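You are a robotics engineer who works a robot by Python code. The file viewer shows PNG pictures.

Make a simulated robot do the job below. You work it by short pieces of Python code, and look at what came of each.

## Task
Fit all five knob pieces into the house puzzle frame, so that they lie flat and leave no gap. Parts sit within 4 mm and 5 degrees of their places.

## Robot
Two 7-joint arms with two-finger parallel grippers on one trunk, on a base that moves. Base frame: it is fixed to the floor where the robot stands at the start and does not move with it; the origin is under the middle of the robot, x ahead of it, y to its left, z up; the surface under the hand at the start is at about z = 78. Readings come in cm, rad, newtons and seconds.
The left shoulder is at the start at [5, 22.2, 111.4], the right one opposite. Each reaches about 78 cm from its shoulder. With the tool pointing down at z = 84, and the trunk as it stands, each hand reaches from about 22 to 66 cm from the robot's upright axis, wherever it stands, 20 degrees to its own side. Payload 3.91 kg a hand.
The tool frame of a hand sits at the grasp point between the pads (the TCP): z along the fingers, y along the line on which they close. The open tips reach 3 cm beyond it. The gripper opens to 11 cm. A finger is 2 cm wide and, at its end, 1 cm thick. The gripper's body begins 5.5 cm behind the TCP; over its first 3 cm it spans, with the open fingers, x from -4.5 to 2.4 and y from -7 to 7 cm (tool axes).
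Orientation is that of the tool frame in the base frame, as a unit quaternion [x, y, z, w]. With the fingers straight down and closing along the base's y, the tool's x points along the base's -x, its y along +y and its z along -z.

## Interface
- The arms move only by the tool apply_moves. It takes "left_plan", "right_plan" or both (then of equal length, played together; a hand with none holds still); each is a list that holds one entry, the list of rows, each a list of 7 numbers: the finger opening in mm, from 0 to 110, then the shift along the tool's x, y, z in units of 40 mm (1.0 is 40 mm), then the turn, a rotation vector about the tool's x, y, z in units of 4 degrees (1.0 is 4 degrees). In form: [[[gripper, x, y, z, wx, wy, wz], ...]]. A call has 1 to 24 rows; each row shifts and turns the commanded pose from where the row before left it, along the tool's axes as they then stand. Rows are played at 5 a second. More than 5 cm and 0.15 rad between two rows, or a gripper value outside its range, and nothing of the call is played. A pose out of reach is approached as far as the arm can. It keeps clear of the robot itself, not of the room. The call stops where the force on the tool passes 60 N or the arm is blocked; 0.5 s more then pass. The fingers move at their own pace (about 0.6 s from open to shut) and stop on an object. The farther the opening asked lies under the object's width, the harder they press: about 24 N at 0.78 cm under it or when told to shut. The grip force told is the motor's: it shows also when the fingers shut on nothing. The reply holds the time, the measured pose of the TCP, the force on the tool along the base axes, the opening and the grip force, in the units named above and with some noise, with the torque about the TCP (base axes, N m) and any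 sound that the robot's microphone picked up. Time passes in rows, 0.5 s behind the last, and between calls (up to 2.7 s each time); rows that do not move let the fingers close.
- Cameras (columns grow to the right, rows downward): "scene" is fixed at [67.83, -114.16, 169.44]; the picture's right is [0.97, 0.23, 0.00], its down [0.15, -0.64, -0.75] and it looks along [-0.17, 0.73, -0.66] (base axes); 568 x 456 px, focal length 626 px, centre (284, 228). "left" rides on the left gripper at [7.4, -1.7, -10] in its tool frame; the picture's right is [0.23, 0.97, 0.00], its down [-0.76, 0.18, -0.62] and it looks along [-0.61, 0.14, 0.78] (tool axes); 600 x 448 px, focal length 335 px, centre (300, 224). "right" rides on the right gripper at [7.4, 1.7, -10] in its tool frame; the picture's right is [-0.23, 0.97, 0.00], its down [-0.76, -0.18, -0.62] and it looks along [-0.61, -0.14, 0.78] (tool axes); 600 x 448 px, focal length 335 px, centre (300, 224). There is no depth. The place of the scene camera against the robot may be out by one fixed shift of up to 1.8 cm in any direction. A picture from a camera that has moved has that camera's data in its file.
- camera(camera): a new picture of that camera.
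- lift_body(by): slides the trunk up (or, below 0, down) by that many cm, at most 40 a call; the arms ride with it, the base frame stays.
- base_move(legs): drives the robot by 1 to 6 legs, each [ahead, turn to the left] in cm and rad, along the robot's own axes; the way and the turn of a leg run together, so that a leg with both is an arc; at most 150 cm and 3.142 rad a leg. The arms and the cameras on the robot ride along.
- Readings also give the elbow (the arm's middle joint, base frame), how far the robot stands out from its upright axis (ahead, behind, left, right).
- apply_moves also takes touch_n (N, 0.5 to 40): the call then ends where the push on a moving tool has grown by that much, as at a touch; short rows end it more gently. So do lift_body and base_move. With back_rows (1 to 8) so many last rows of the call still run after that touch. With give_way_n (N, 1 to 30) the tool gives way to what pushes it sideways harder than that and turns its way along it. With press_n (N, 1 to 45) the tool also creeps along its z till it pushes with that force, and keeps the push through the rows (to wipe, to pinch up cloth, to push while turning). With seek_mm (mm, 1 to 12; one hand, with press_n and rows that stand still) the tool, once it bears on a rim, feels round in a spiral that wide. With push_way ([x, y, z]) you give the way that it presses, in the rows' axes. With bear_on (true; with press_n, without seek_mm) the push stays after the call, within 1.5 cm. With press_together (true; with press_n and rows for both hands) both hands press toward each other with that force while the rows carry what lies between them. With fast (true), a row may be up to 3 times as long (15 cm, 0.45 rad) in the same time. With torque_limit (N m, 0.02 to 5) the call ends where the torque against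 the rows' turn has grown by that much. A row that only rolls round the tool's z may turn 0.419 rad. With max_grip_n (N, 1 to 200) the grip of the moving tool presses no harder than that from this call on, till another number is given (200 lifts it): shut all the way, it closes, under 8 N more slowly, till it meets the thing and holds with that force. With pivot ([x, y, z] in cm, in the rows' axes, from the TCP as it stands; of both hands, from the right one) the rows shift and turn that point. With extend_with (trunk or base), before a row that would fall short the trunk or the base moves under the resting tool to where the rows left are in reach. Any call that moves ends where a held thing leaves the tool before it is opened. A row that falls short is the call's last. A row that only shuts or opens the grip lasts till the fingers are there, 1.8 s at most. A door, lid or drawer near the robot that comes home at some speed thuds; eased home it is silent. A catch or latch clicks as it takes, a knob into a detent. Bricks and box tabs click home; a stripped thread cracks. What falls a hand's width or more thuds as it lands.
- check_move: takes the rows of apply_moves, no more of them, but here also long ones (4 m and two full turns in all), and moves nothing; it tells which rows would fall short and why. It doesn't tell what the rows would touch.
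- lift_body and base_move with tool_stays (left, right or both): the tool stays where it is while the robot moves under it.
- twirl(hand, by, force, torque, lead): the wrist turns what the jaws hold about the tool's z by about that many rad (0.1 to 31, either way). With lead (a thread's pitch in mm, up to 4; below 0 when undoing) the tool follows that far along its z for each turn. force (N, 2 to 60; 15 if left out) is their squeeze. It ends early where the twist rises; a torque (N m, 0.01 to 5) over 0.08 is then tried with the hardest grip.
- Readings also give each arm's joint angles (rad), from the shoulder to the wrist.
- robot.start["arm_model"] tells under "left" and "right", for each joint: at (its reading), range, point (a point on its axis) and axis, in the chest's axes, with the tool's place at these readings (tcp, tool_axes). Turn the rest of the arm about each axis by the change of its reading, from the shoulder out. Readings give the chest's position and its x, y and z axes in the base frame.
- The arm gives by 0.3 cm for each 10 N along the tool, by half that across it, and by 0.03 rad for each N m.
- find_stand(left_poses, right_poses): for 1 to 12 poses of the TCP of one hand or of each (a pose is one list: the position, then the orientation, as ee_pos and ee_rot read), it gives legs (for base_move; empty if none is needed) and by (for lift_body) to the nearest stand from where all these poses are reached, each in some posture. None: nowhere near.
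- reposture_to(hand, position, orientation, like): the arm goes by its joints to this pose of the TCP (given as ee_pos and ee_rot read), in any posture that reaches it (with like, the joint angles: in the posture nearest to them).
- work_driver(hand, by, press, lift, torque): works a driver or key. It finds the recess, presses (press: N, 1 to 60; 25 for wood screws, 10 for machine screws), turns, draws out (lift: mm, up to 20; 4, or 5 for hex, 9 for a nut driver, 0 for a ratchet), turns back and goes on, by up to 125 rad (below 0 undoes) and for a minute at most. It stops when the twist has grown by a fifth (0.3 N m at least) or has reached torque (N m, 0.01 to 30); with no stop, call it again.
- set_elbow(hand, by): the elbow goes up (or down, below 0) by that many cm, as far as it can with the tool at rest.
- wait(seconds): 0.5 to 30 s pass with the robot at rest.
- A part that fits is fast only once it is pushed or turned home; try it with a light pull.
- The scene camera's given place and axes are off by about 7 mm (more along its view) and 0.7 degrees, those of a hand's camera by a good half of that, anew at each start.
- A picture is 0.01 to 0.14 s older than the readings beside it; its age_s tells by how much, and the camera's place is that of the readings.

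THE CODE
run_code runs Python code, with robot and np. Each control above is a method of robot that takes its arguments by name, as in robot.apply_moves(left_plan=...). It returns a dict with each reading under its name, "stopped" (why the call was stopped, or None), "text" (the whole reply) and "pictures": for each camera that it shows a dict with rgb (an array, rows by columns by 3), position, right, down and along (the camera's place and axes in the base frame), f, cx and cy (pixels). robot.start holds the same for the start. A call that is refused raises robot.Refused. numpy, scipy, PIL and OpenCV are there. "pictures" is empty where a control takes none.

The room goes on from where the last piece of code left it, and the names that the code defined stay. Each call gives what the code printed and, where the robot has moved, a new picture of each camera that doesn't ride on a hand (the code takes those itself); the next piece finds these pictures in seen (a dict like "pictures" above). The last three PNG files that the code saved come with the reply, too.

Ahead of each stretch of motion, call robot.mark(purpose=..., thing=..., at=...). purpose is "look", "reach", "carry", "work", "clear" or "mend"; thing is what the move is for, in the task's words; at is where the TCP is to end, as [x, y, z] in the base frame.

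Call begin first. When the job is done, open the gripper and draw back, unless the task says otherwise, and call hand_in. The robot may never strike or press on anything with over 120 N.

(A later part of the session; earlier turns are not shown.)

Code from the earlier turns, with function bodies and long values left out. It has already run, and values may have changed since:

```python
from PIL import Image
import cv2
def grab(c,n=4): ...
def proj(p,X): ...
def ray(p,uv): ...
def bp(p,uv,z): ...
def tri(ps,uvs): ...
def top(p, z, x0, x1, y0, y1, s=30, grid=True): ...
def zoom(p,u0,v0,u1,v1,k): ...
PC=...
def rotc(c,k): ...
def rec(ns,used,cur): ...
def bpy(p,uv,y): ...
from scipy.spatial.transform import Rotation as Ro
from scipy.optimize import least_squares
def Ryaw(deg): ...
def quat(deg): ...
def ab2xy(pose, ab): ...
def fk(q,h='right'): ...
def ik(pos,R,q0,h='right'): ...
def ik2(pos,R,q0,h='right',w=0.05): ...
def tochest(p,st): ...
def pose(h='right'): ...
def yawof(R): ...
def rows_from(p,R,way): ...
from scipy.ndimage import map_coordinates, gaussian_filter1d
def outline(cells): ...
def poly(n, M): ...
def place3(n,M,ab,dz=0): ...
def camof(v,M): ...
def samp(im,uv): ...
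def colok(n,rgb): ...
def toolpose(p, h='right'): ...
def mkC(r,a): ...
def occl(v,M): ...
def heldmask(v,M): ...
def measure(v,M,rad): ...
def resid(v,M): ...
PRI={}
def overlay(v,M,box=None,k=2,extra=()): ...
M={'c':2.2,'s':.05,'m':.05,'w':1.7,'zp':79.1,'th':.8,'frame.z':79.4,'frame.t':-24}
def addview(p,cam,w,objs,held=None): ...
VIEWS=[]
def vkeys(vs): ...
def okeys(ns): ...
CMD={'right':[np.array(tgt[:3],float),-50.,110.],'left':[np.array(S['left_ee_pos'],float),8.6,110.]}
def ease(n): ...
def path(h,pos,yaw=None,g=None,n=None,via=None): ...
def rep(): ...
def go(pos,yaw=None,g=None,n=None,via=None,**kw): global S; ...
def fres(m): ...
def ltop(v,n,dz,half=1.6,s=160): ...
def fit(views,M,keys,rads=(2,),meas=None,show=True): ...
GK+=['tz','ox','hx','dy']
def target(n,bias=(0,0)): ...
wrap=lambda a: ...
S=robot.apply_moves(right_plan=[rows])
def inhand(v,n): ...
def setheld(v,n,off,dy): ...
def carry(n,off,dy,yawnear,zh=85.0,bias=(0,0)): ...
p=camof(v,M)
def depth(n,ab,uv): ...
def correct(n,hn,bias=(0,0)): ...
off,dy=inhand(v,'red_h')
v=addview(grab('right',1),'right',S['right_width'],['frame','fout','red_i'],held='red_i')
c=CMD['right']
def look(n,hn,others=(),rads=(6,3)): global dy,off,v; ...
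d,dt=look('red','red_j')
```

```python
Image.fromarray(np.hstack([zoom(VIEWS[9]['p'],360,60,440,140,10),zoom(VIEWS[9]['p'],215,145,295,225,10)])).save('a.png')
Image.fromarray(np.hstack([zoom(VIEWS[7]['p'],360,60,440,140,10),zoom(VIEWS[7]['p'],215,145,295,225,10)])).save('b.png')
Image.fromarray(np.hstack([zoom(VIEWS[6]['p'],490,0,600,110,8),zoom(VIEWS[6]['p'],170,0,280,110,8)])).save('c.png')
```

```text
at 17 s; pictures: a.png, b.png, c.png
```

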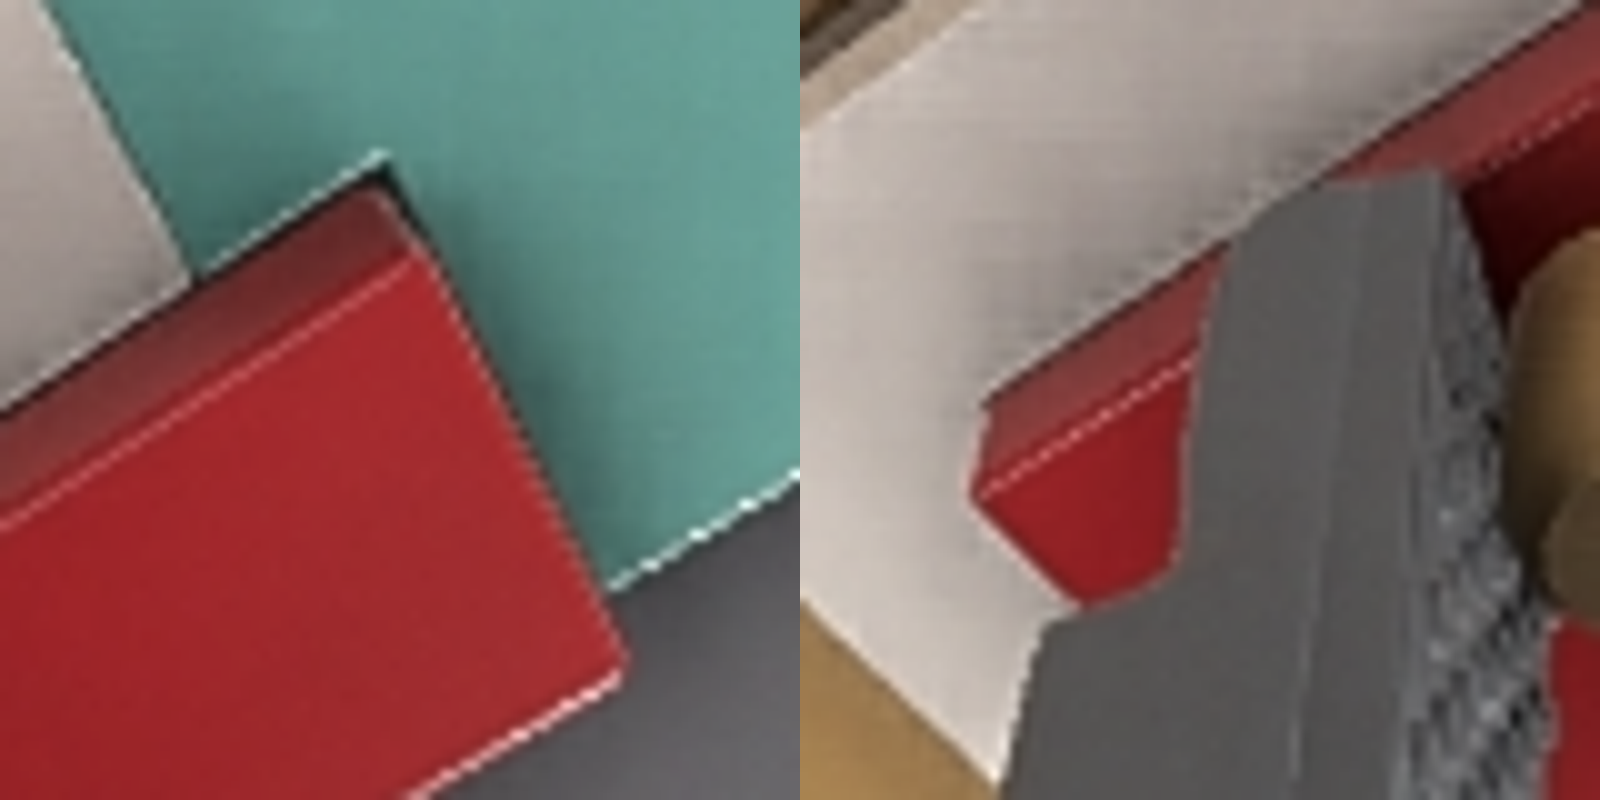

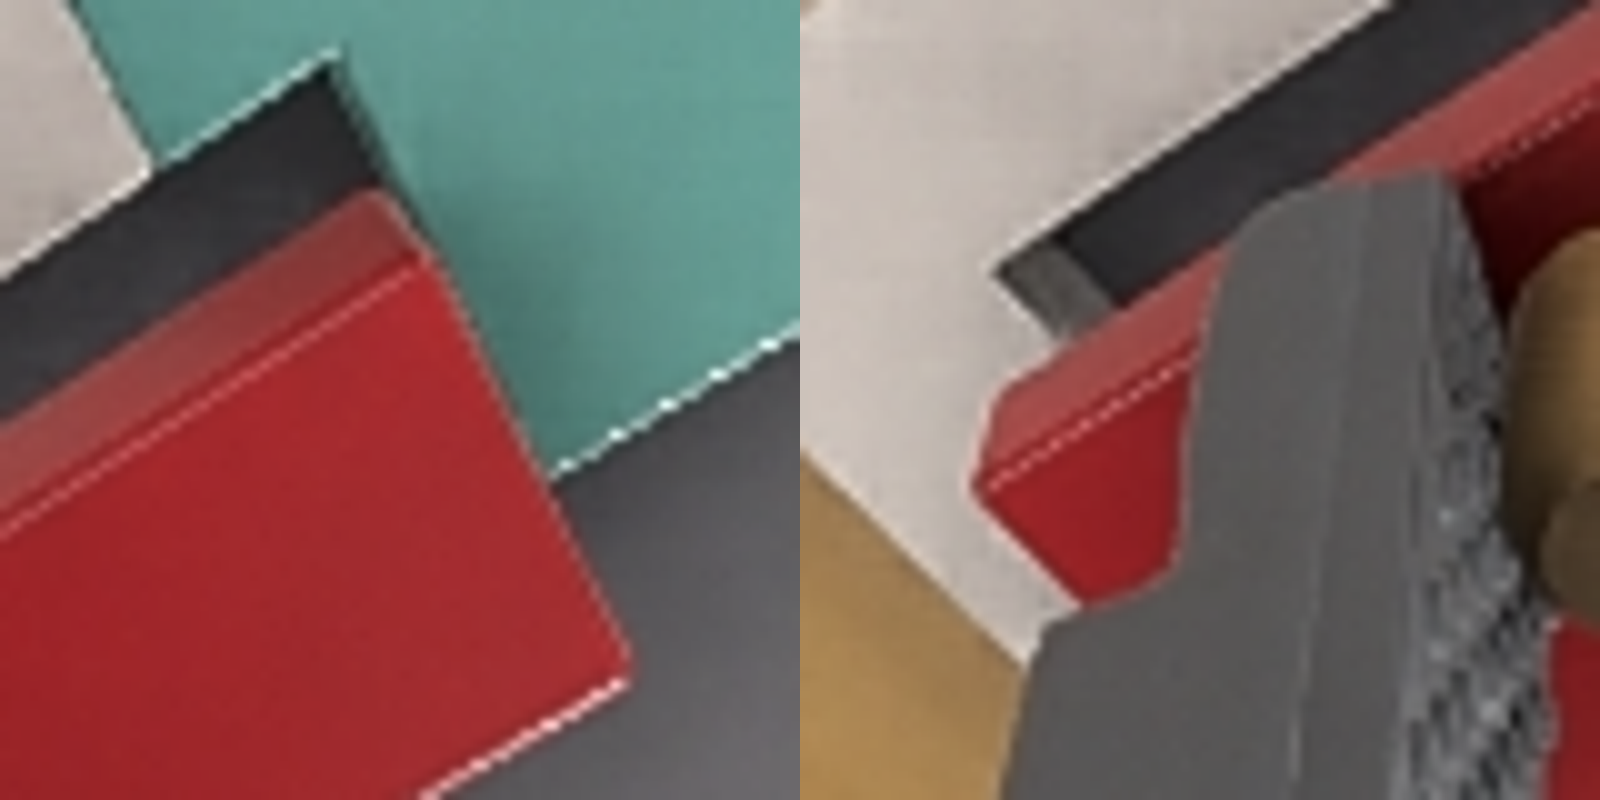

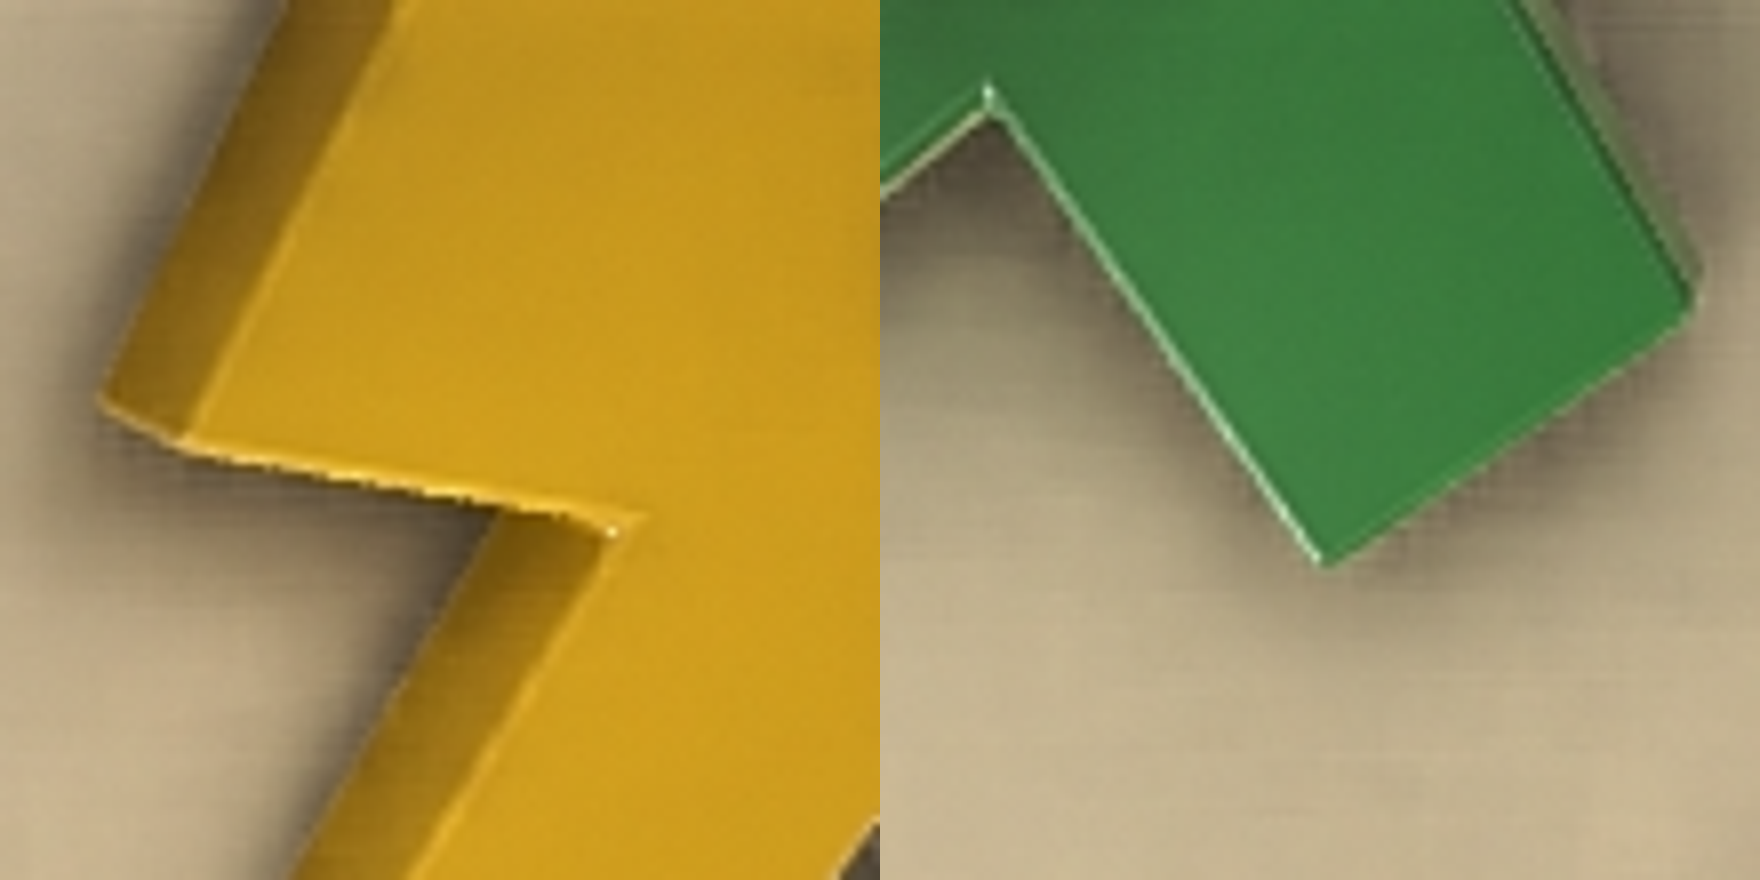

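```python
def measure(v,M,rad):
    p=camof(v,M);im=p['rgb'].astype(float);H,W=im.shape[:2];mask0=occl(v,M);hm=heldmask(v,M);obs={}
    for n in v['objs']:
        isf=n in('frame','fout');placed=n.endswith('_p')
        mask=mask0 if n==v.get('held') else mask0|hm
        if isf or placed:
            pm=np.zeros((H,W),np.uint8)
            for o in v['objs']:
                if o.endswith('_p') and o!=n:
                    for dz in (0,-.1,-.2) if isf else (0,): cv2.fillPoly(pm,[np.round(proj(p,place3(o,M,poly(o,M),dz))-.5).astype(np.int32)],1)
            mask=mask|cv2.dilate(pm,np.ones((3,3),np.uint8))
        V=poly(n,M);L=[]
        for i in range(len(V)-(n=='fout')):
            A,B=V[i],V[(i+1)%len(V)];ln=np.linalg.norm(B-A);d=(B-A)/ln;no=np.array([d[1],-d[0]])
            if min((place3(n,M,np.array([A,B]))-p['position'])@p['along'])<3: continue
            ua,ub=proj(p,place3(n,M,np.array([A,B])));lp=np.linalg.norm(ub-ua)
            k=int(min(lp/2.5,ln*(4 if isf else 7)))
            if k<1: continue
            e=min(.4,max(3/lp,.17/ln));ts=np.linspace(e,1-e,k);ab=A+ts[:,None]*(B-A)
            u=proj(p,place3(n,M,ab));tg=(ub-ua)/lp;nn=np.array([tg[1],-tg[0]])
            if (proj(p,place3(n,M,ab[0]+.1*no))-u[0])@nn<0: nn=-nn
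            ubot=proj(p,place3(n,M,ab,-(.7 if isf else M['th'])));sw=(ubot-u)@nn
            ty=0 if sw.mean()<=0 else (1 if isf or placed else 2)
            if ty==2: u=ubot
            os_=np.arange(-rad-1,rad+1.01,.25)
            pr=np.mean([samp(im,u[:,None]+os_[None,:,None]*nn+tg*j) for j in(-1,0,1)],0)
            g=np.linalg.norm(gaussian_filter1d(pr,2,axis=1,order=1),axis=2)*4
            for j in range(k):
                x,y=u[j]
                if not(3<x<W-3 and 3<y<H-3) or mask[int(y),int(x)]: continue
                if ty==1 and sw[j]<2.5 and rad<3: continue
                gj=g[j];pk=[a for a in range(3,len(gj)-3) if gj[a]>=gj[a-1] and gj[a]>gj[a+1] and gj[a]>max(8,.4*gj.max())]
                if not pk: continue
                pk=np.array(pk);ok=colok(n,samp(im,u[j]+(os_[pk,None]-2.4)*nn))
                if ty!=1 and not isf: ok&=~colok(n,samp(im,u[j]+(os_[pk,None]+2)*nn))
                if not ok.any(): continue
                pk=pk[ok];a=pk[0] if ty==1 else pk[np.argmax(gj[pk])]
                if ty==0 and len(pk)>1:
                    mid=pr[j,(pk[0]+pk[1])//2].sum()
                    a=pk[1] if mid>pr[j,max(pk[0]-6,0)].sum()+30 and mid>pr[j,min(pk[1]+6,len(os_)-1)].sum()+30 else pk[0]
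                o=os_[a]+.125*(gj[a-1]-gj[a+1])/(gj[a-1]-2*gj[a]+gj[a+1])
                L.append(np.r_[i,ts[j],u[j]+o*nn,nn,ty,no])
        if L: obs[n]=np.array(L)
    v['obs']=obs
def resid(v,M):
    p=camof(v,M);out=[np.zeros(0)]
    for n,o in v['obs'].items():
        V=poly(n,M);i=o[:,0].astype(int);ab=V[i]+o[:,1:2]*(V[(i+1)%len(V)]-V[i])-(o[:,6:7]==1)*o[:,7:9]*M['ef' if n[0]=='f' else 'ep']
        out.append(((proj(p,place3(n,M,ab,-M['th']*(o[:,6]==2)))-o[:,2:4])*o[:,4:6]).sum(1)+M.get('biasf' if n[0]=='f' else 'bias',0))
    return np.concatenate(out)
M.update(ef=.02,ep=.03);PRI.update(ef=(.02,.03),ep=(.03,.03),th=(.9,.2));PRI['right.f']=(0,.002);M['right.f']=0
GK2=GK+['ef','th','right.f']
for k in list(PRI):
    if k[0]=='v' and '.t' in k: PRI[k]=(0,.07)
HN=['red_g','red_h','red_i','red_j']
fit(VIEWS,M,GK2+okeys(list(PC)+['frame']+HN)+[n+'.z' for n in HN[1:]]+vkeys(VIEWS),rads=(2.5,2))
for vv,n in zip(VIEWS[6:],HN): print(inhand(vv,n))
for n in HN[1:]:
    d,dt=correct('red',n);t=np.radians(M['frame.t']);print('  in a,b mm',10*np.array([d[0]*np.sin(t)-d[1]*np.cos(t),d[0]*np.cos(t)+d[1]*np.sin(t)]))
def edgeres(v):
    r=resid(v,M);k=0
    for n,o in v['obs'].items():
        rr=r[k:k+len(o)];k+=len(o)
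        print(n,[(int(i),int(o[o[:,0]==i][0,6]),int((o[:,0]==i).sum()),round(float(np.median(rr[o[:,0]==i])),2)) for i in np.unique(o[:,0])])
for vv in VIEWS[6:]: edgeres(vv)
Image.fromarray(overlay(VIEWS[9],M,(170,40,570,300),4)).save('a.png')
```

```text
c 2.199±0.002; s 0.029±0.006; m 0.023±0.012; w 1.607±0.014; zp 79.225±0.078; frame.z 79.930±0.079; bias -0.313±0.050; biasf 0.153±0.065; right.t0 -0.062±0.018; right.t1 -0.295±0.039; right.t2 0.031±0.070; right.r0 -0.664±0.061; right.r1 0.377±0.058; right.r2 -0.351±0.057; tz 2.955±0.049; ox -0.013±0.019; hx 0.967±0.010; dy 0.069±0.017; ef 0.010±0.015; th 0.839±0.020; right.f -0.000±0.001; yellow.x 68.463±0.039; yellow.y -37.971±0.036; yellow.t 19.330±0.146; red.x 61.837±0.042; red.y -50.117±0.040; red.t -27.417±0.107; orange.x 56.731±0.035; orange.y -35.523±0.035; orange.t -27.693±0.226; green.x 55.215±0.038; green.y -44.782±0.039; green.t -31.942±0.135; blue.x 62.953±0.035; blue.y -24.798±0.033; blue.t -45.998±0.223; frame.x 64.113±0.036; frame.y -1.408±0.034; frame.t -24.379±0.070; red_g.x 61.967±0.043; red_g.y -50.051±0.040; red_g.t -27.589±0.196; red_h.x 63.250±0.042; red_h.y 4.856±0.039; red_h.t -114.274±0.116; red_i.x 63.407±0.042; red_i.y 5.001±0.040; red_i.t -115.590±0.142; red_j.x 63.419±0.042; red_j.y 5.042±0.040; red_j.t -114.479±0.116; red_h.z 81.696±0.080; red_i.z 80.921±0.083; red_j.z 80.826±0.081
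[('v6', 143, 0.13, [0.01, -0.03, 0.04]), ('v7', 249, 0.09, [-0.03, -0.0, -0.12]), ('v8', 198, 0.16, [-0.06, -0.05, -0.01]), ('v9', 202, 0.1, [0.04, 0.04, 0.02])]
(array([-0.17, -0.  ,  3.39]), np.float64(22.291863575254222))
(array([-0.16,  0.02,  3.36]), np.float64(22.223678887401505))
(array([-0.15,  0.03,  3.44]), np.float64(21.46164691326082))
(array([-0.12, -0.  ,  3.29]), np.float64(22.60058216311107))
correction mm [1.28 1.04] deg -0.1 top over rim 1.77
  in a,b mm [-1.47  0.73]
correction mm [-0.29 -0.41] deg 1.21 top over rim 0.99
  in a,b mm [ 0.49 -0.09]
correction mm [-0.41 -0.82] deg 0.1 top over rim 0.9
  in a,b mm [ 0.92 -0.04]
red_g [(1, 0, 9, -0.02), (4, 0, 27, 0.0), (5, 0, 14, 0.03)]
green [(3, 0, 11, 0.36), (4, 2, 14, -0.66), (5, 0, 15, -0.2), (6, 0, 14, 0.09)]
yellow [(4, 2, 11, 0.15), (5, 0, 5, 0.22), (6, 2, 13, -0.02), (7, 0, 7, -0.03), (8, 0, 3, 0.49)]
frame [(1, 0, 7, -0.07), (2, 1, 8, -0.05), (3, 0, 8, -0.03), (4, 1, 17, 0.04), (5, 1, 8, -0.0), (6, 1, 5, 0.1), (9, 1, 10, -0.0), (10, 1, 1, 0.65), (11, 0, 25, 0.08)]
fout [(0, 1, 40, 0.02), (1, 0, 17, -0.01)]
red_h [(0, 2, 50, -0.03), (1, 0, 11, 0.15), (4, 0, 28, -0.09), (5, 0, 14, 0.07)]
frame [(1, 0, 7, -0.12), (2, 1, 8, -0.03), (3, 0, 8, -0.05), (4, 1, 17, 0.01), (5, 1, 5, -0.01)]
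fout [(0, 1, 40, -0.01), (1, 0, 14, -0.01)]
red_i [(0, 2, 48, -0.22), (1, 0, 9, 0.18), (4, 0, 28, -0.3), (5, 0, 14, 0.09)]
frame [(1, 0, 7, -0.05), (2, 1, 8, 0.05), (3, 0, 8, -0.03), (4, 1, 17, -0.03), (5, 1, 7, -0.0)]
fout [(0, 1, 40, 0.02), (1, 0, 13, 0.03)]
red_j [(0, 2, 51, -0.1), (1, 0, 10, 0.37), (4, 0, 27, -0.36), (5, 0, 14, 0.08)]
at 17 s; pictures: a.png
```

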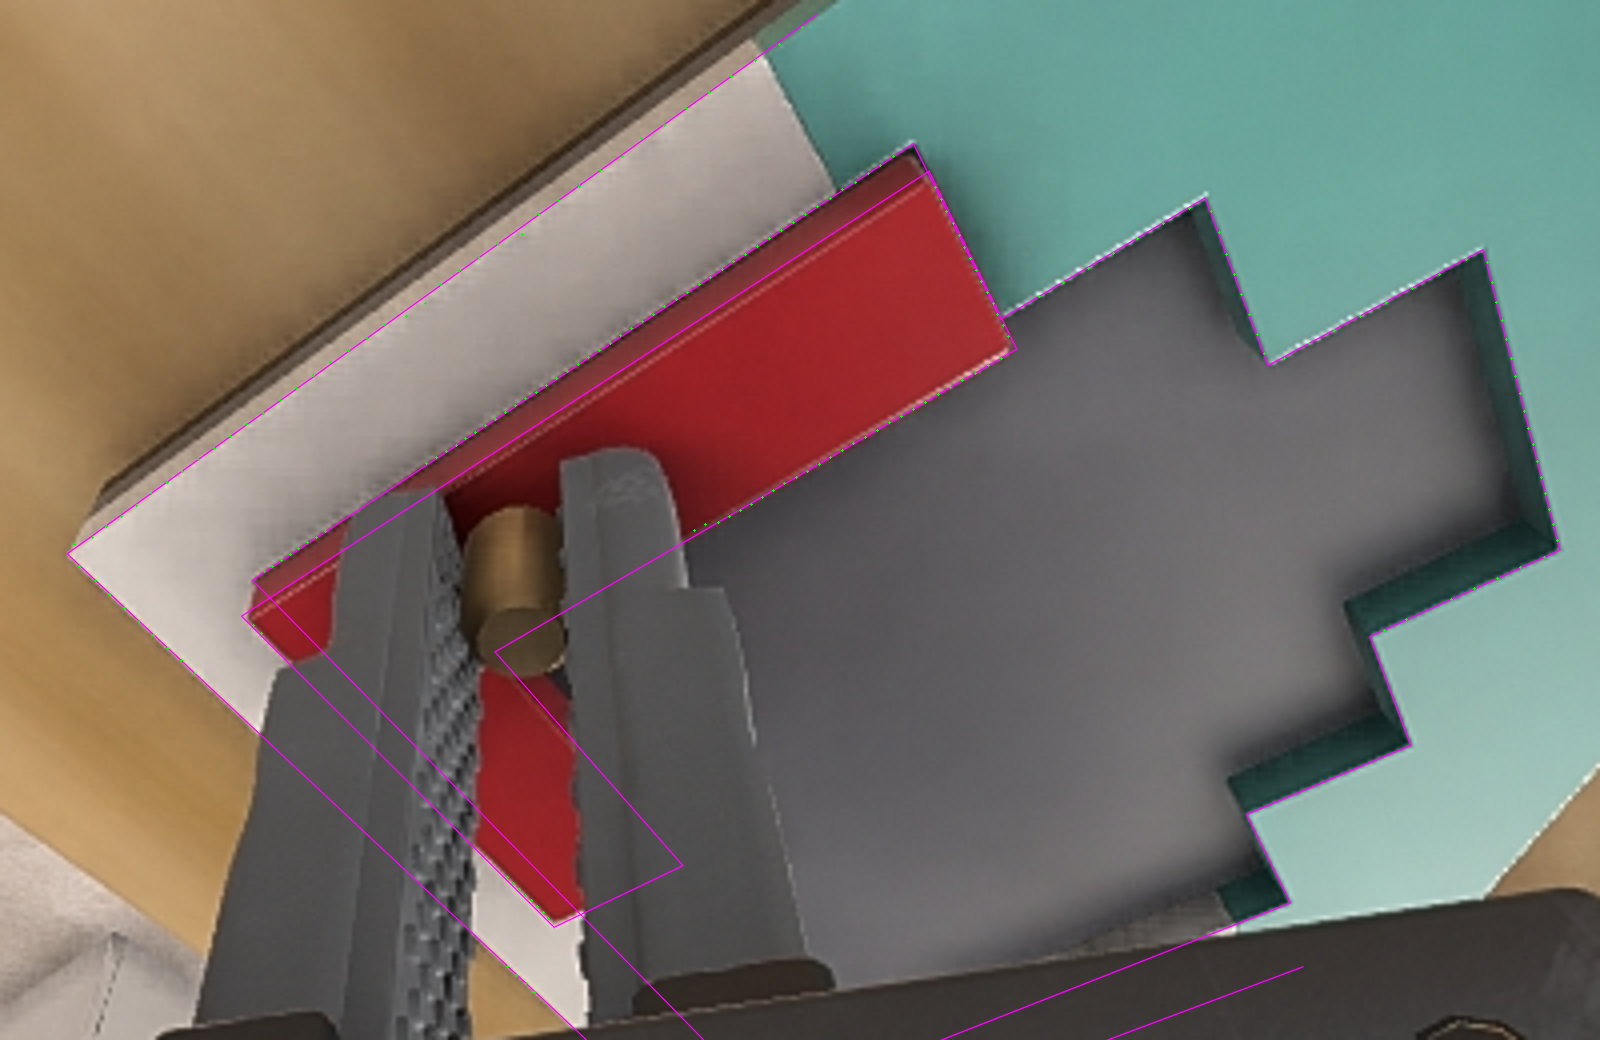

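```python
def abvec(a,b): return ab2xy((0,0,M['frame.t']),[a,b])
CMD['right']=[np.array([63.335,5.075,84.08]),-136.9,0]
def seat(dxy,dt,dz0,down,n=4,touch=5):
    global S
    p0,y0,g=CMD['right'];p1=p0+[dxy[0],dxy[1],dz0];y1=y0+dt
    way=[(p1,Ryaw(y1),0)]+[(p1-[0,0,down*s],Ryaw(y1),0) for s in (np.arange(1,n+1)/n)**1.5]
    S=robot.apply_moves(right_plan=[rows_from(p0,Ryaw(y0),way)],touch_n=touch)
    pe=way[-1][0].copy()
    if S['stopped']: pe[2]=S['right_ee_pos'][2]
    CMD['right']=[pe,y1,0];rep()
off,dy=inhand(VIEWS[7],'red_h')
seat(abvec(.08,.01),.3,.03,.8)
def look(n,others=(),ov=True):
    # camera against the frame; the held piece is taken to sit in the hand as measured before
    global v
    hn=n+'_%d'%len(VIEWS)
    v=addview(grab('right',1),'right',S['right_width'],['frame','fout']+list(others),held=hn)
    setheld(v,hn,off,dy)
    fit([v],M,vkeys([v]),rads=(7,3,2),show=False)
    t,R=toolpose2(v);X=t+R@off;M.update({hn+'.x':X[0],hn+'.y':X[1],hn+'.z':X[2],hn+'.t':yawof(R)+dy})
    print('tcp',t,'cmd',CMD['right'][0],'n',len(resid(v,M)),'res',np.median(np.abs(resid(v,M))).round(2))
    if ov: Image.fromarray(overlay(v,M,(60,0,560,320),3,[hn])).save('a.png')
    return correct(n,hn)
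def toolpose2(v):
    t,R=toolpose(v['p']);g=lambda pre:np.array([M.get(pre+str(i),0) for i in range(3)])
    D=Ro.from_rotvec(np.radians(g(v['id']+'.r'))).as_matrix()
    return v['p']['position']+g(v['id']+'.t')+D@(t-v['p']['position']),D@R
def inhand(v,n):
    t,R=toolpose2(v);return R.T@(place3(n,M,[0,0])-t),M[n+'.t']-yawof(R)
def toab(d):
    t=np.radians(M['frame.t']);return np.array([d[0]*np.sin(t)-d[1]*np.cos(t),d[0]*np.cos(t)+d[1]*np.sin(t)])
def correct(n,hn,bias=(0,0)):
    xy,th=target(n,bias);d=xy-[M[hn+'.x'],M[hn+'.y']];dt=wrap(th-M[hn+'.t']);print(hn,'correction a,b mm',toab(d)*10,'deg',round(dt,2),'top over rim',round(M[hn+'.z']-M['frame.z'],2));return d,dt
off,dy=inhand(VIEWS[7],'red_h');print(off,dy)
d,dt=look('red')
```

```text
stop: None | t 18.1 pos [63.31, 4.98, 83.31] yaw -136.57 rot [0.929, 0.37, 0.002, 0.001] F [0.0, -0.6, 0.5] M [-0.06, 0.01, 0.02] w 1.19 grip 24.5 q [1.236, 0.272, -1.391, 1.417, -1.904, 1.599, 0.503] chest [16.12, 1.18, 111.37] | cmd [63.31  5.   83.31] -136.6 []
[-0.16  0.03  3.36] 22.260542635099014
tcp [63.42  5.08 83.37] cmd [63.31  5.   83.31] n 93 res 0.08
red_10 correction a,b mm [-0.23  0.45] deg -0.15 top over rim 0.08
at 18 s; pictures: scene, a.png
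```

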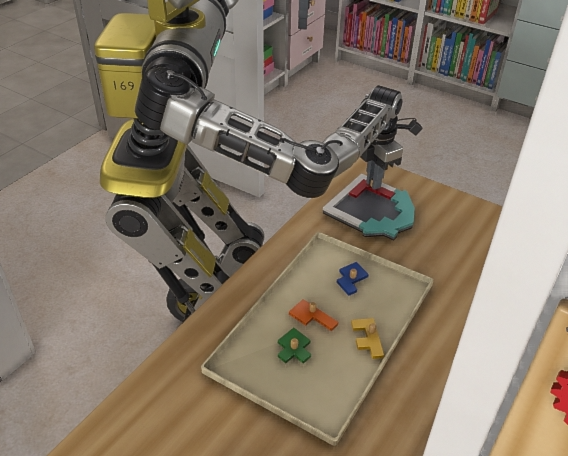

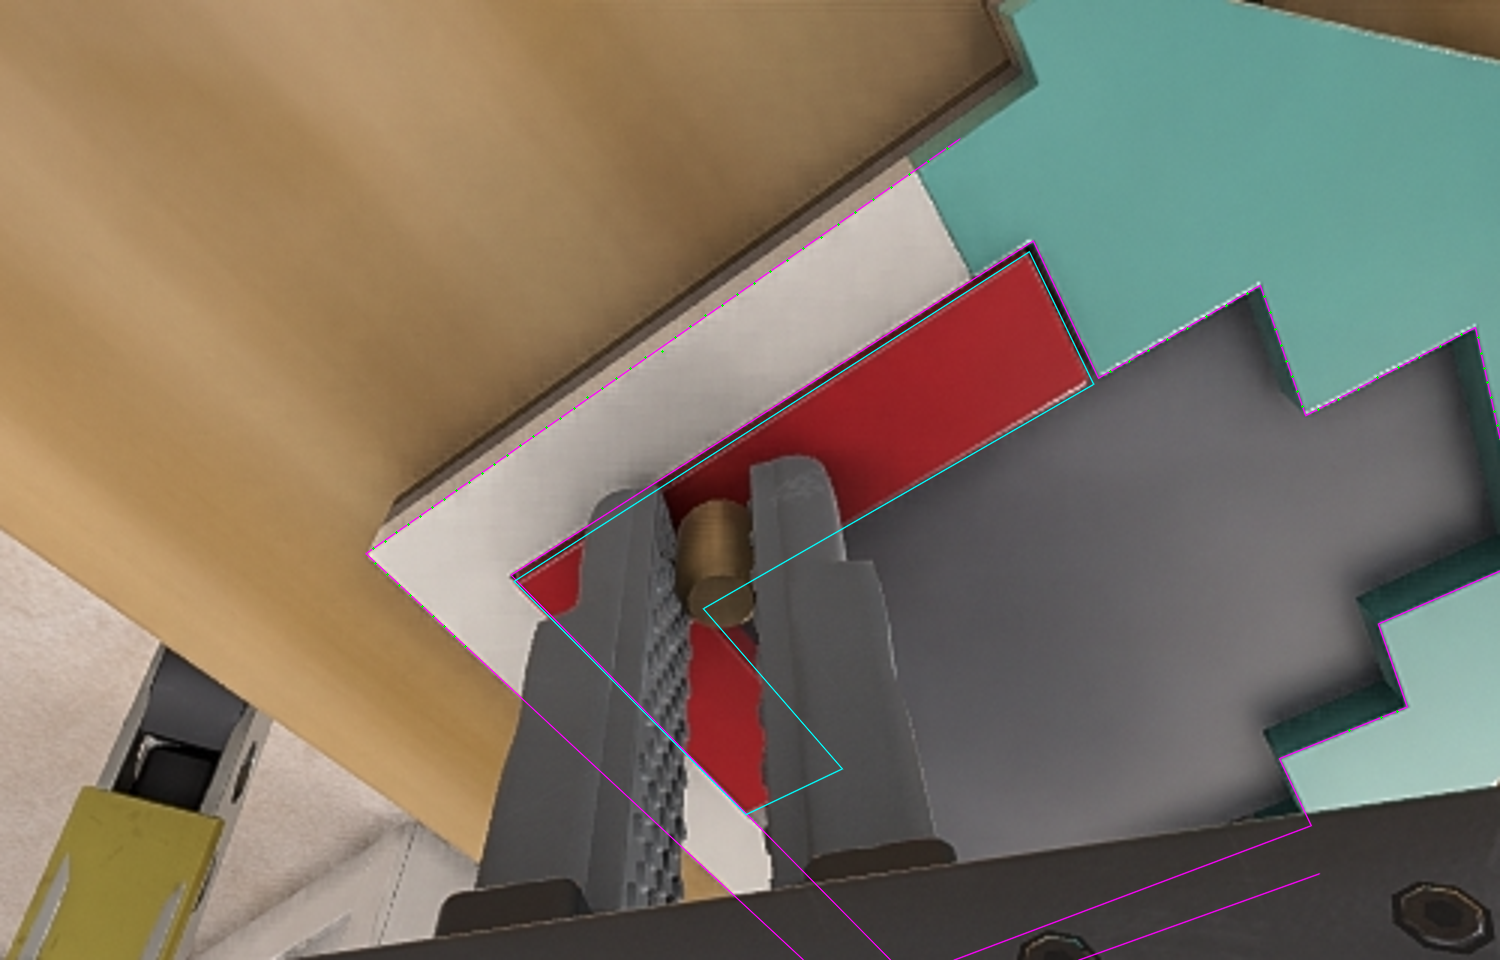

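```python
def arc(p1,yaw,g,h0=2.2,up0=6.5,up1=5,pre=()):
    global S
    p0,y0,g0=CMD['right'];p1=np.array(p1,float);a=p0+[0,0,h0]
    t=np.linspace(0,1,300)[:,None];bz=(1-t)**3*a+3*t*(1-t)**2*(a+[0,0,up0])+3*t*t*(1-t)*(p1+[0,0,up1])+t**3*p1
    curve=np.r_[[p0],bz];L=np.r_[0,np.cumsum(np.linalg.norm(np.diff(curve,axis=0),axis=1))]
    n=max(8,int(L[-1]/3.6))
    while True:
        w=np.minimum(1,np.minimum(np.arange(1,n+1)/4,(n-np.arange(n))/4.5));ss=np.cumsum(w)/w.sum()*L[-1];way=[]
        for s in ss:
            f=np.clip((s-h0)/(L[-1]-h0-.5),0,1)
            way.append((np.array([np.interp(s,L,curve[:,k]) for k in range(3)]),Ryaw(y0+(yaw-y0)*f),g if f>.15 else g0))
        rows=rows_from(p0,Ryaw(y0),way);A=np.array(rows)
        if np.linalg.norm(A[:,1:4],axis=1).max()*4<4.2 and np.abs(A[:,6]).max()*4<8.5: break
        n+=1
    rows=list(pre)+rows;print('rows',len(rows))
    k=len(rows)-24
    for part in ([rows] if k<=0 else [rows[:24],rows[24:]]):
        S=robot.apply_moves(right_plan=[part])
        if S['stopped']: print('STOPPED');break
    CMD['right']=[p1,yaw,g];rep()
def release(n,nxt,yaw,push=(0,0,0),g=26):
    p0,y0,_=CMD['right'];p1=p0+np.array(push)
    robot.mark(purpose='clear',thing=n+' knob piece',at=[float(p1[0]),float(p1[1]),float(p1[2])])
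    global S
    way=([(p1,Ryaw(y0),0)] if np.any(push) else [])+[(p1,Ryaw(y0),g)]
    S=robot.apply_moves(right_plan=[rows_from(p0,Ryaw(y0),way)]);CMD['right']=[p1,y0,g];rep()
    xy,th=target(n);M.update({n+'_p.x':xy[0],n+'_p.y':xy[1],n+'_p.t':th,n+'_p.z':M['frame.z']+.05});PLACED.append(n+'_p')
    vv=addview(grab('right',1),'right',S['right_width'],['frame','fout']+PLACED)
    Image.fromarray(zoom(vv['p'],60,0,560,320,3)).save('b.png')
    if nxt:
        robot.mark(purpose='reach',thing=nxt+' knob piece',at=[M[nxt+'.x'],M[nxt+'.y'],82.6])
        arc([M[nxt+'.x']-.08,M[nxt+'.y']-.1,86.0],yaw,32)
def lookpiece(n,rest):
    global v
    v=addview(grab('right',1),'right',S['right_width'],rest)
    fit([v],M,vkeys([v]),rads=(7,3,2),show=False)
    t,R=toolpose2(v);e=np.array([M[n+'.x'],M[n+'.y']])-t[:2]
    print('tcp',t,'knob minus tcp mm',e*10,'res',np.median(np.abs(resid(v,M))).round(2))
    Image.fromarray(overlay(v,M,(60,0,560,320),3)).save('a.png');return e
PLACED=[]
release('red','green',-120,push=(*abvec(-.04,.02),-.1))
e=lookpiece('green',['green','orange','yellow'])
```

```text
stop: None | t 18.8 pos [63.28, 5.02, 83.26] yaw -136.57 rot [0.929, 0.37, 0.002, 0.001] F [-0.8, -0.7, -0.6] M [0.01, 0.02, 0.03] w 2.59 grip 0.1 q [1.234, 0.271, -1.393, 1.415, -1.906, 1.597, 0.503] chest [16.12, 1.18, 111.37] | cmd [63.35  5.03 83.21] -136.6 []
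rows 17
stop: None | t 22.6 pos [55.19, -44.91, 86.0] yaw -119.90 rot [0.866, 0.501, 0.002, 0.0] F [0.2, 0.6, -1.1] M [0.01, 0.01, 0.0] w 3.18 grip 0.1 q [1.005, 1.696, -1.276, 1.778, -1.557, 1.292, -0.808] chest [16.12, 1.18, 111.37] | cmd [ 55.14 -44.88  86.  ] -120 []
tcp [ 55.15 -44.92  86.04] knob minus tcp mm [0.66 1.38] res 0.15
at 23 s; pictures: scene, b.png, a.png
```

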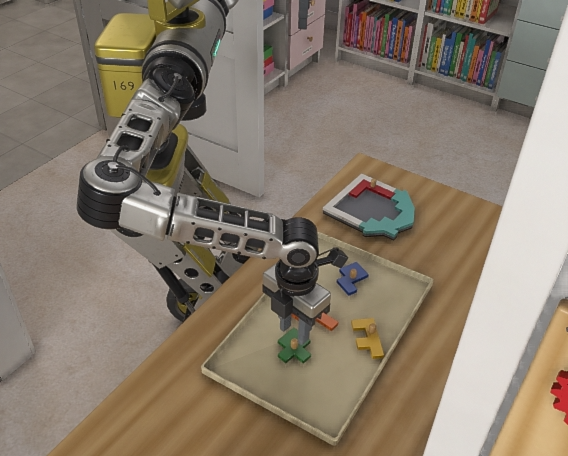

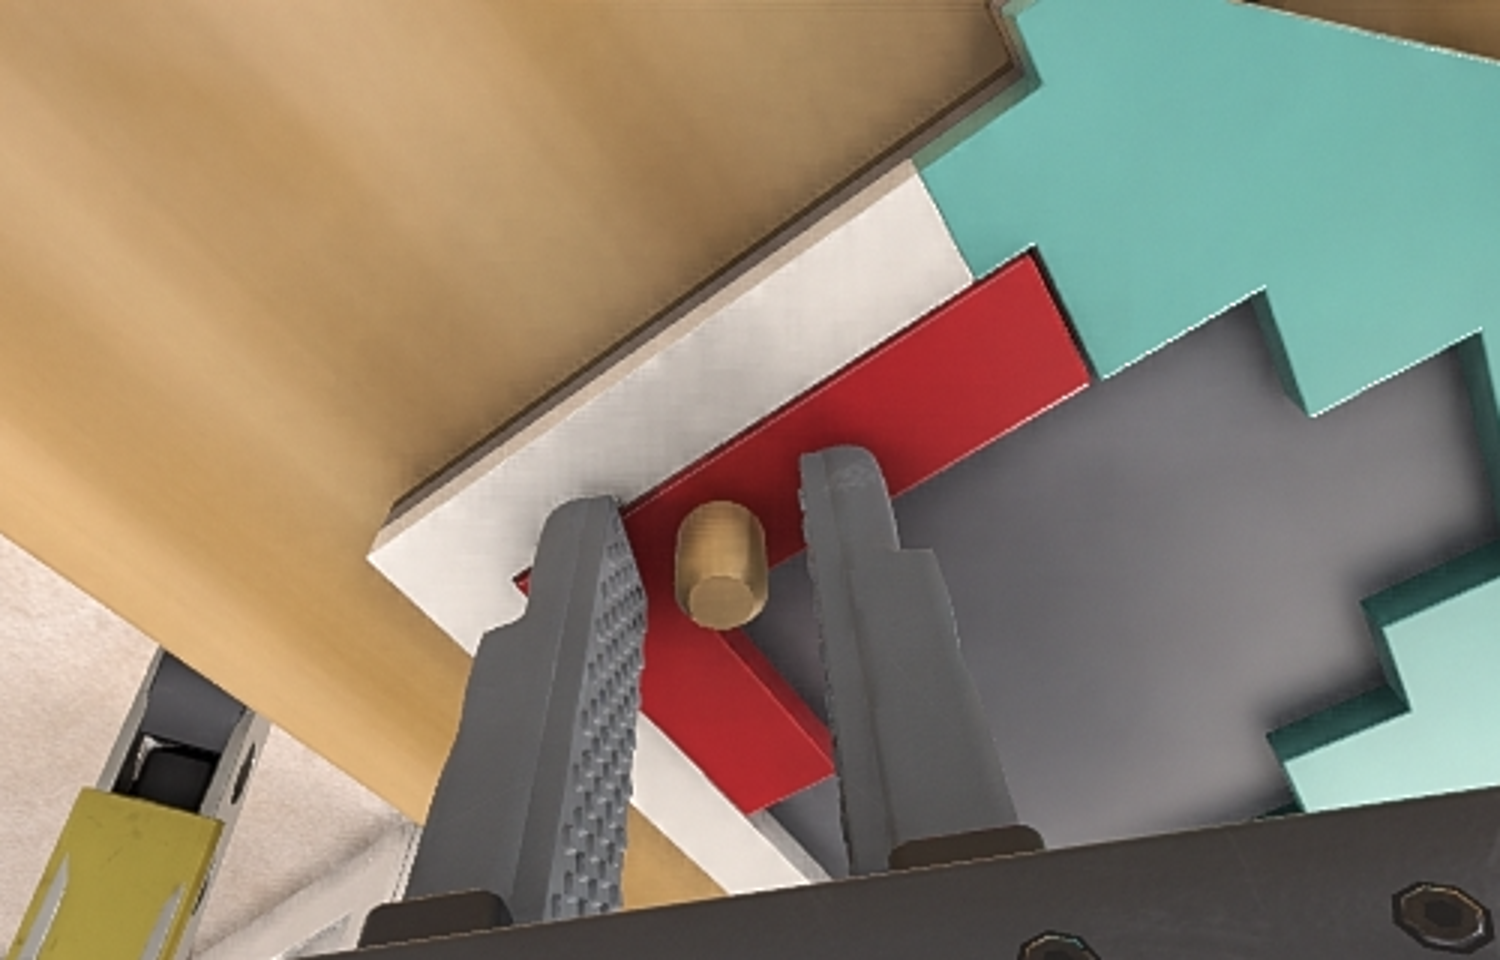

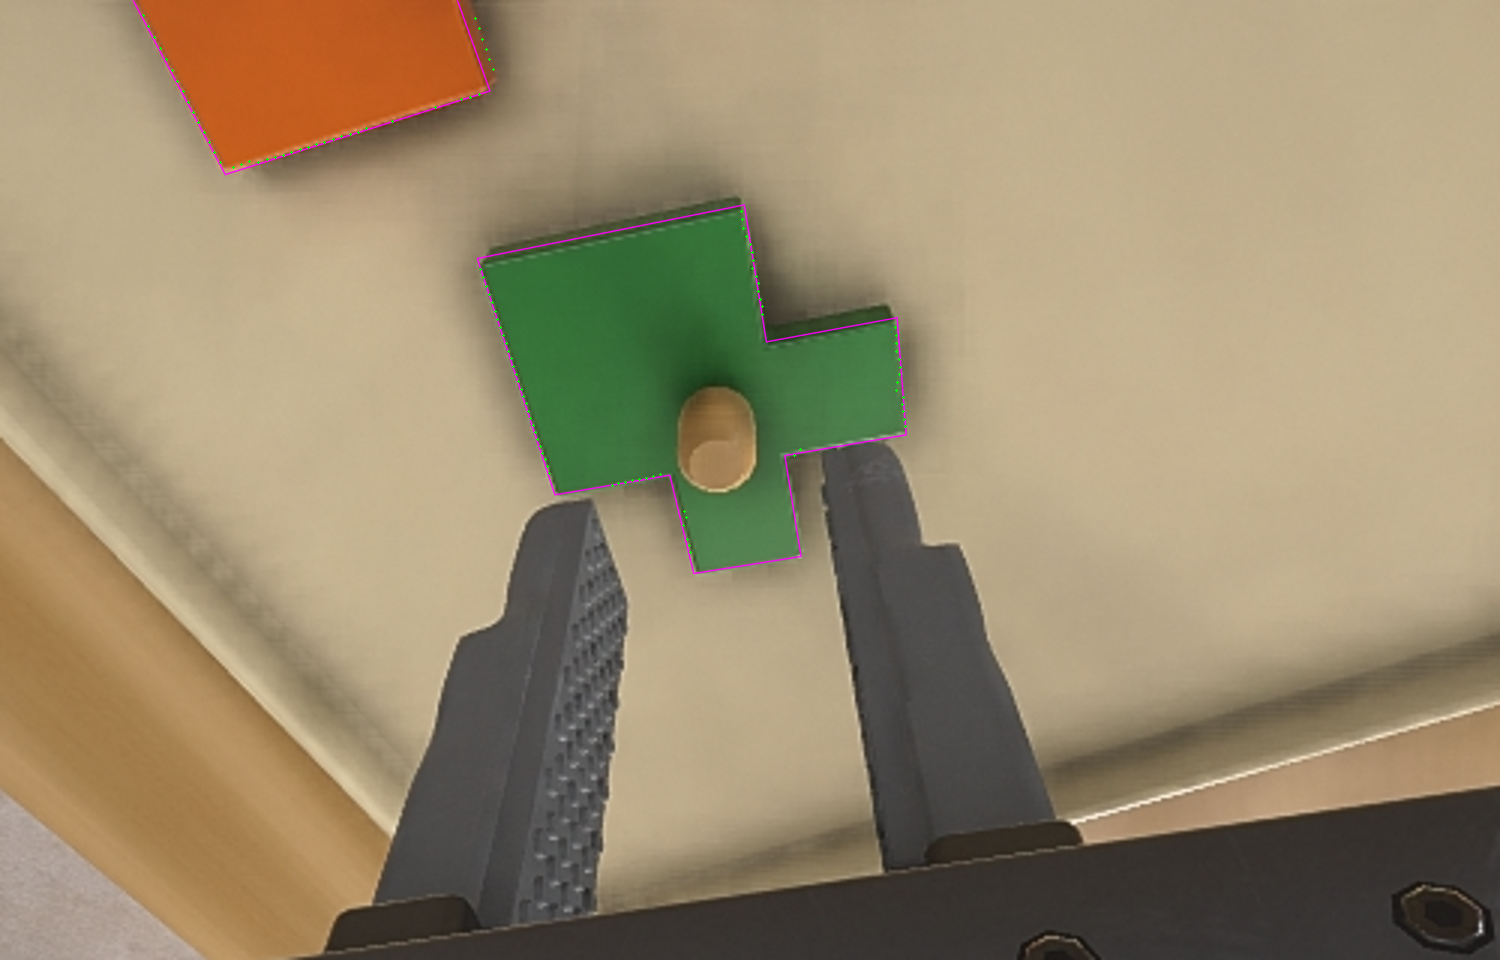

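```python
HUE={'red':(168,6),'orange':(5,15),'yellow':(17,30),'green':(38,76),'blue':(103,128)}
SMIN={'red':80,'orange':125,'yellow':135,'green':60,'blue':70}
def colok(n,rgb):
    hsv=cv2.cvtColor(np.clip(rgb,0,255).astype(np.uint8).reshape(-1,1,3),cv2.COLOR_RGB2HSV)[:,0].astype(int);h,s,v=hsv.T
    if n in('frame','fout'): return ((s<45)&(v>150))|((h>75)&(h<97)&(s>45)&(v>110))
    n=n.split('_')[0];lo,hi=HUE[n]
    return (((h>=lo)&(h<=hi)) if lo<hi else ((h>=lo)|(h<=hi)))&(s>SMIN[n])
def pick(n,e,rest):
    global S,v,off,dy
    c=CMD['right'];rows,c=path('right',[c[0][0]+e[0],c[0][1]+e[1],82.55],c[1],26,n=4)
    rows+=[[0,0,0,0,0,0,0]]
    S=robot.apply_moves(right_plan=[rows]);c[2]=0;CMD['right']=c;rep()
    M.update({n+'_g'+a:M[n+a] for a in('.x','.y','.t')})
    v=addview(grab('right',1),'right',S['right_width'],[n+'_g']+rest,held=n+'_g')
    fit([v],M,okeys([n+'_g'])+vkeys([v]),rads=(6,3,2))
    off,dy=inhand(v,n+'_g');print('in hand',off,dy,'tray angle',M[n+'.t']);edgeres(v)
    Image.fromarray(overlay(v,M,(60,0,560,320),3)).save('b.png')
    assert 1.0<S['right_width']<1.4
def carry(n,yawnear,bias=(0,0),zh=85.0):
    global v,off,dy
    xy,th=target(n,bias);yaw=yawnear+wrap(th-dy-yawnear);o=Ryaw(yaw)@off
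    p1=np.array([xy[0]-o[0]-.1,xy[1]-o[1]-.05,zh])
    robot.mark(purpose='carry',thing=n+' knob piece',at=[float(p1[0]),float(p1[1]),83.2])
    arc(p1,yaw,0,h0=2.0,up0=6,up1=5)
    hn=n+'_h';v=addview(grab('right',1),'right',S['right_width'],['frame','fout',hn]+PLACED,held=hn)
    setheld(v,hn,off,dy);v['objs']=['frame','fout',hn]
    fit([v],M,okeys([hn])+vkeys([v]),rads=(8,4),show=False)
    fit([v],M,okeys([hn])+[hn+'.z']+vkeys([v]),rads=(3,2))
    print('in hand',inhand(v,hn));edgeres(v)
    Image.fromarray(overlay(v,M,(60,0,560,320),3)).save('a.png')
    return correct(n,hn,bias)
fit([v],M,vkeys([v]),rads=(2,),show=False);edgeres(v)
pick('green',e,['orange'])
d,dt=carry('green',-202)
```

```text
green [(0, 0, 28, 0.02), (1, 0, 8, 0.39), (2, 0, 9, 0.53), (3, 0, 14, 0.19), (4, 2, 11, -0.77), (5, 0, 2, -0.12), (6, 0, 14, 0.15), (7, 2, 15, 0.23), (8, 2, 15, 0.13), (9, 2, 30, 0.76)]
orange [(0, 0, 15, 0.11), (1, 0, 30, 0.28), (2, 2, 6, 0.41)]
stop: None | t 24.1 pos [55.22, -44.78, 82.68] yaw -119.90 rot [0.866, 0.501, 0.001, -0.001] F [0.2, -0.1, 0.7] M [0.03, 0.0, 0.02] w 1.17 grip 24.3 q [0.953, 1.653, -1.323, 1.745, -1.585, 1.197, -0.798] chest [16.11, 1.18, 111.37] | cmd [ 55.2  -44.74  82.55] -120 []
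green_g.x 55.216±0.011; green_g.y -44.838±0.007; green_g.t -31.598±0.123
[('v13', 169, 0.12, [0.04, -0.03, 0.09])]
in hand [-0.19 -0.    3.42] 88.21023556366265 tray angle -31.941897392180262
green_g [(0, 0, 28, -0.05), (3, 0, 4, 0.25), (5, 0, 2, 0.84), (6, 0, 14, 0.04), (7, 2, 15, 0.1), (8, 2, 15, -0.23), (9, 2, 30, -0.0)]
orange [(0, 0, 20, 0.12), (1, 0, 30, -0.03), (2, 2, 11, 0.32)]
rows 15
stop: None | t 27.5 pos [66.68, -3.92, 85.02] yaw 157.51 rot [0.981, -0.195, 0.002, -0.001] F [-0.4, 0.1, -0.4] M [-0.02, -0.02, -0.03] w 1.16 grip 23.5 q [1.222, 0.499, -1.304, 1.494, -1.887, 1.634, 1.485] chest [16.29, 1.16, 111.49] | cmd [66.73 -3.89 85.  ] -202.59 []
green_h.x 66.517±0.011; green_h.y -3.827±0.012; green_h.t 246.091±0.160; green_h.z 81.515±0.024
[('v14', 252, 0.21, [0.03, -0.01, -0.02])]
in hand (array([-0.19,  0.01,  3.48]), np.float64(88.56451469456647))
frame [(0, 0, 8, -0.13), (1, 1, 8, 0.35), (2, 0, 6, 0.09), (3, 1, 1, -0.01), (4, 0, 11, 0.04), (8, 0, 6, 0.05), (9, 1, 34, 0.2), (10, 1, 4, 0.44), (11, 1, 24, 0.24)]
fout [(0, 0, 33, 0.2), (2, 0, 33, 0.16)]
green_h [(0, 0, 29, 0.18), (3, 0, 4, -0.58), (5, 0, 1, -0.05), (6, 0, 14, 0.34), (7, 2, 7, 0.31), (8, 2, 14, 0.12), (9, 2, 15, -0.15)]
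green_h correction a,b mm [-1.12  1.1 ] deg -0.47 top over rim 1.58
at 28 s; pictures: scene, b.png, a.png
```

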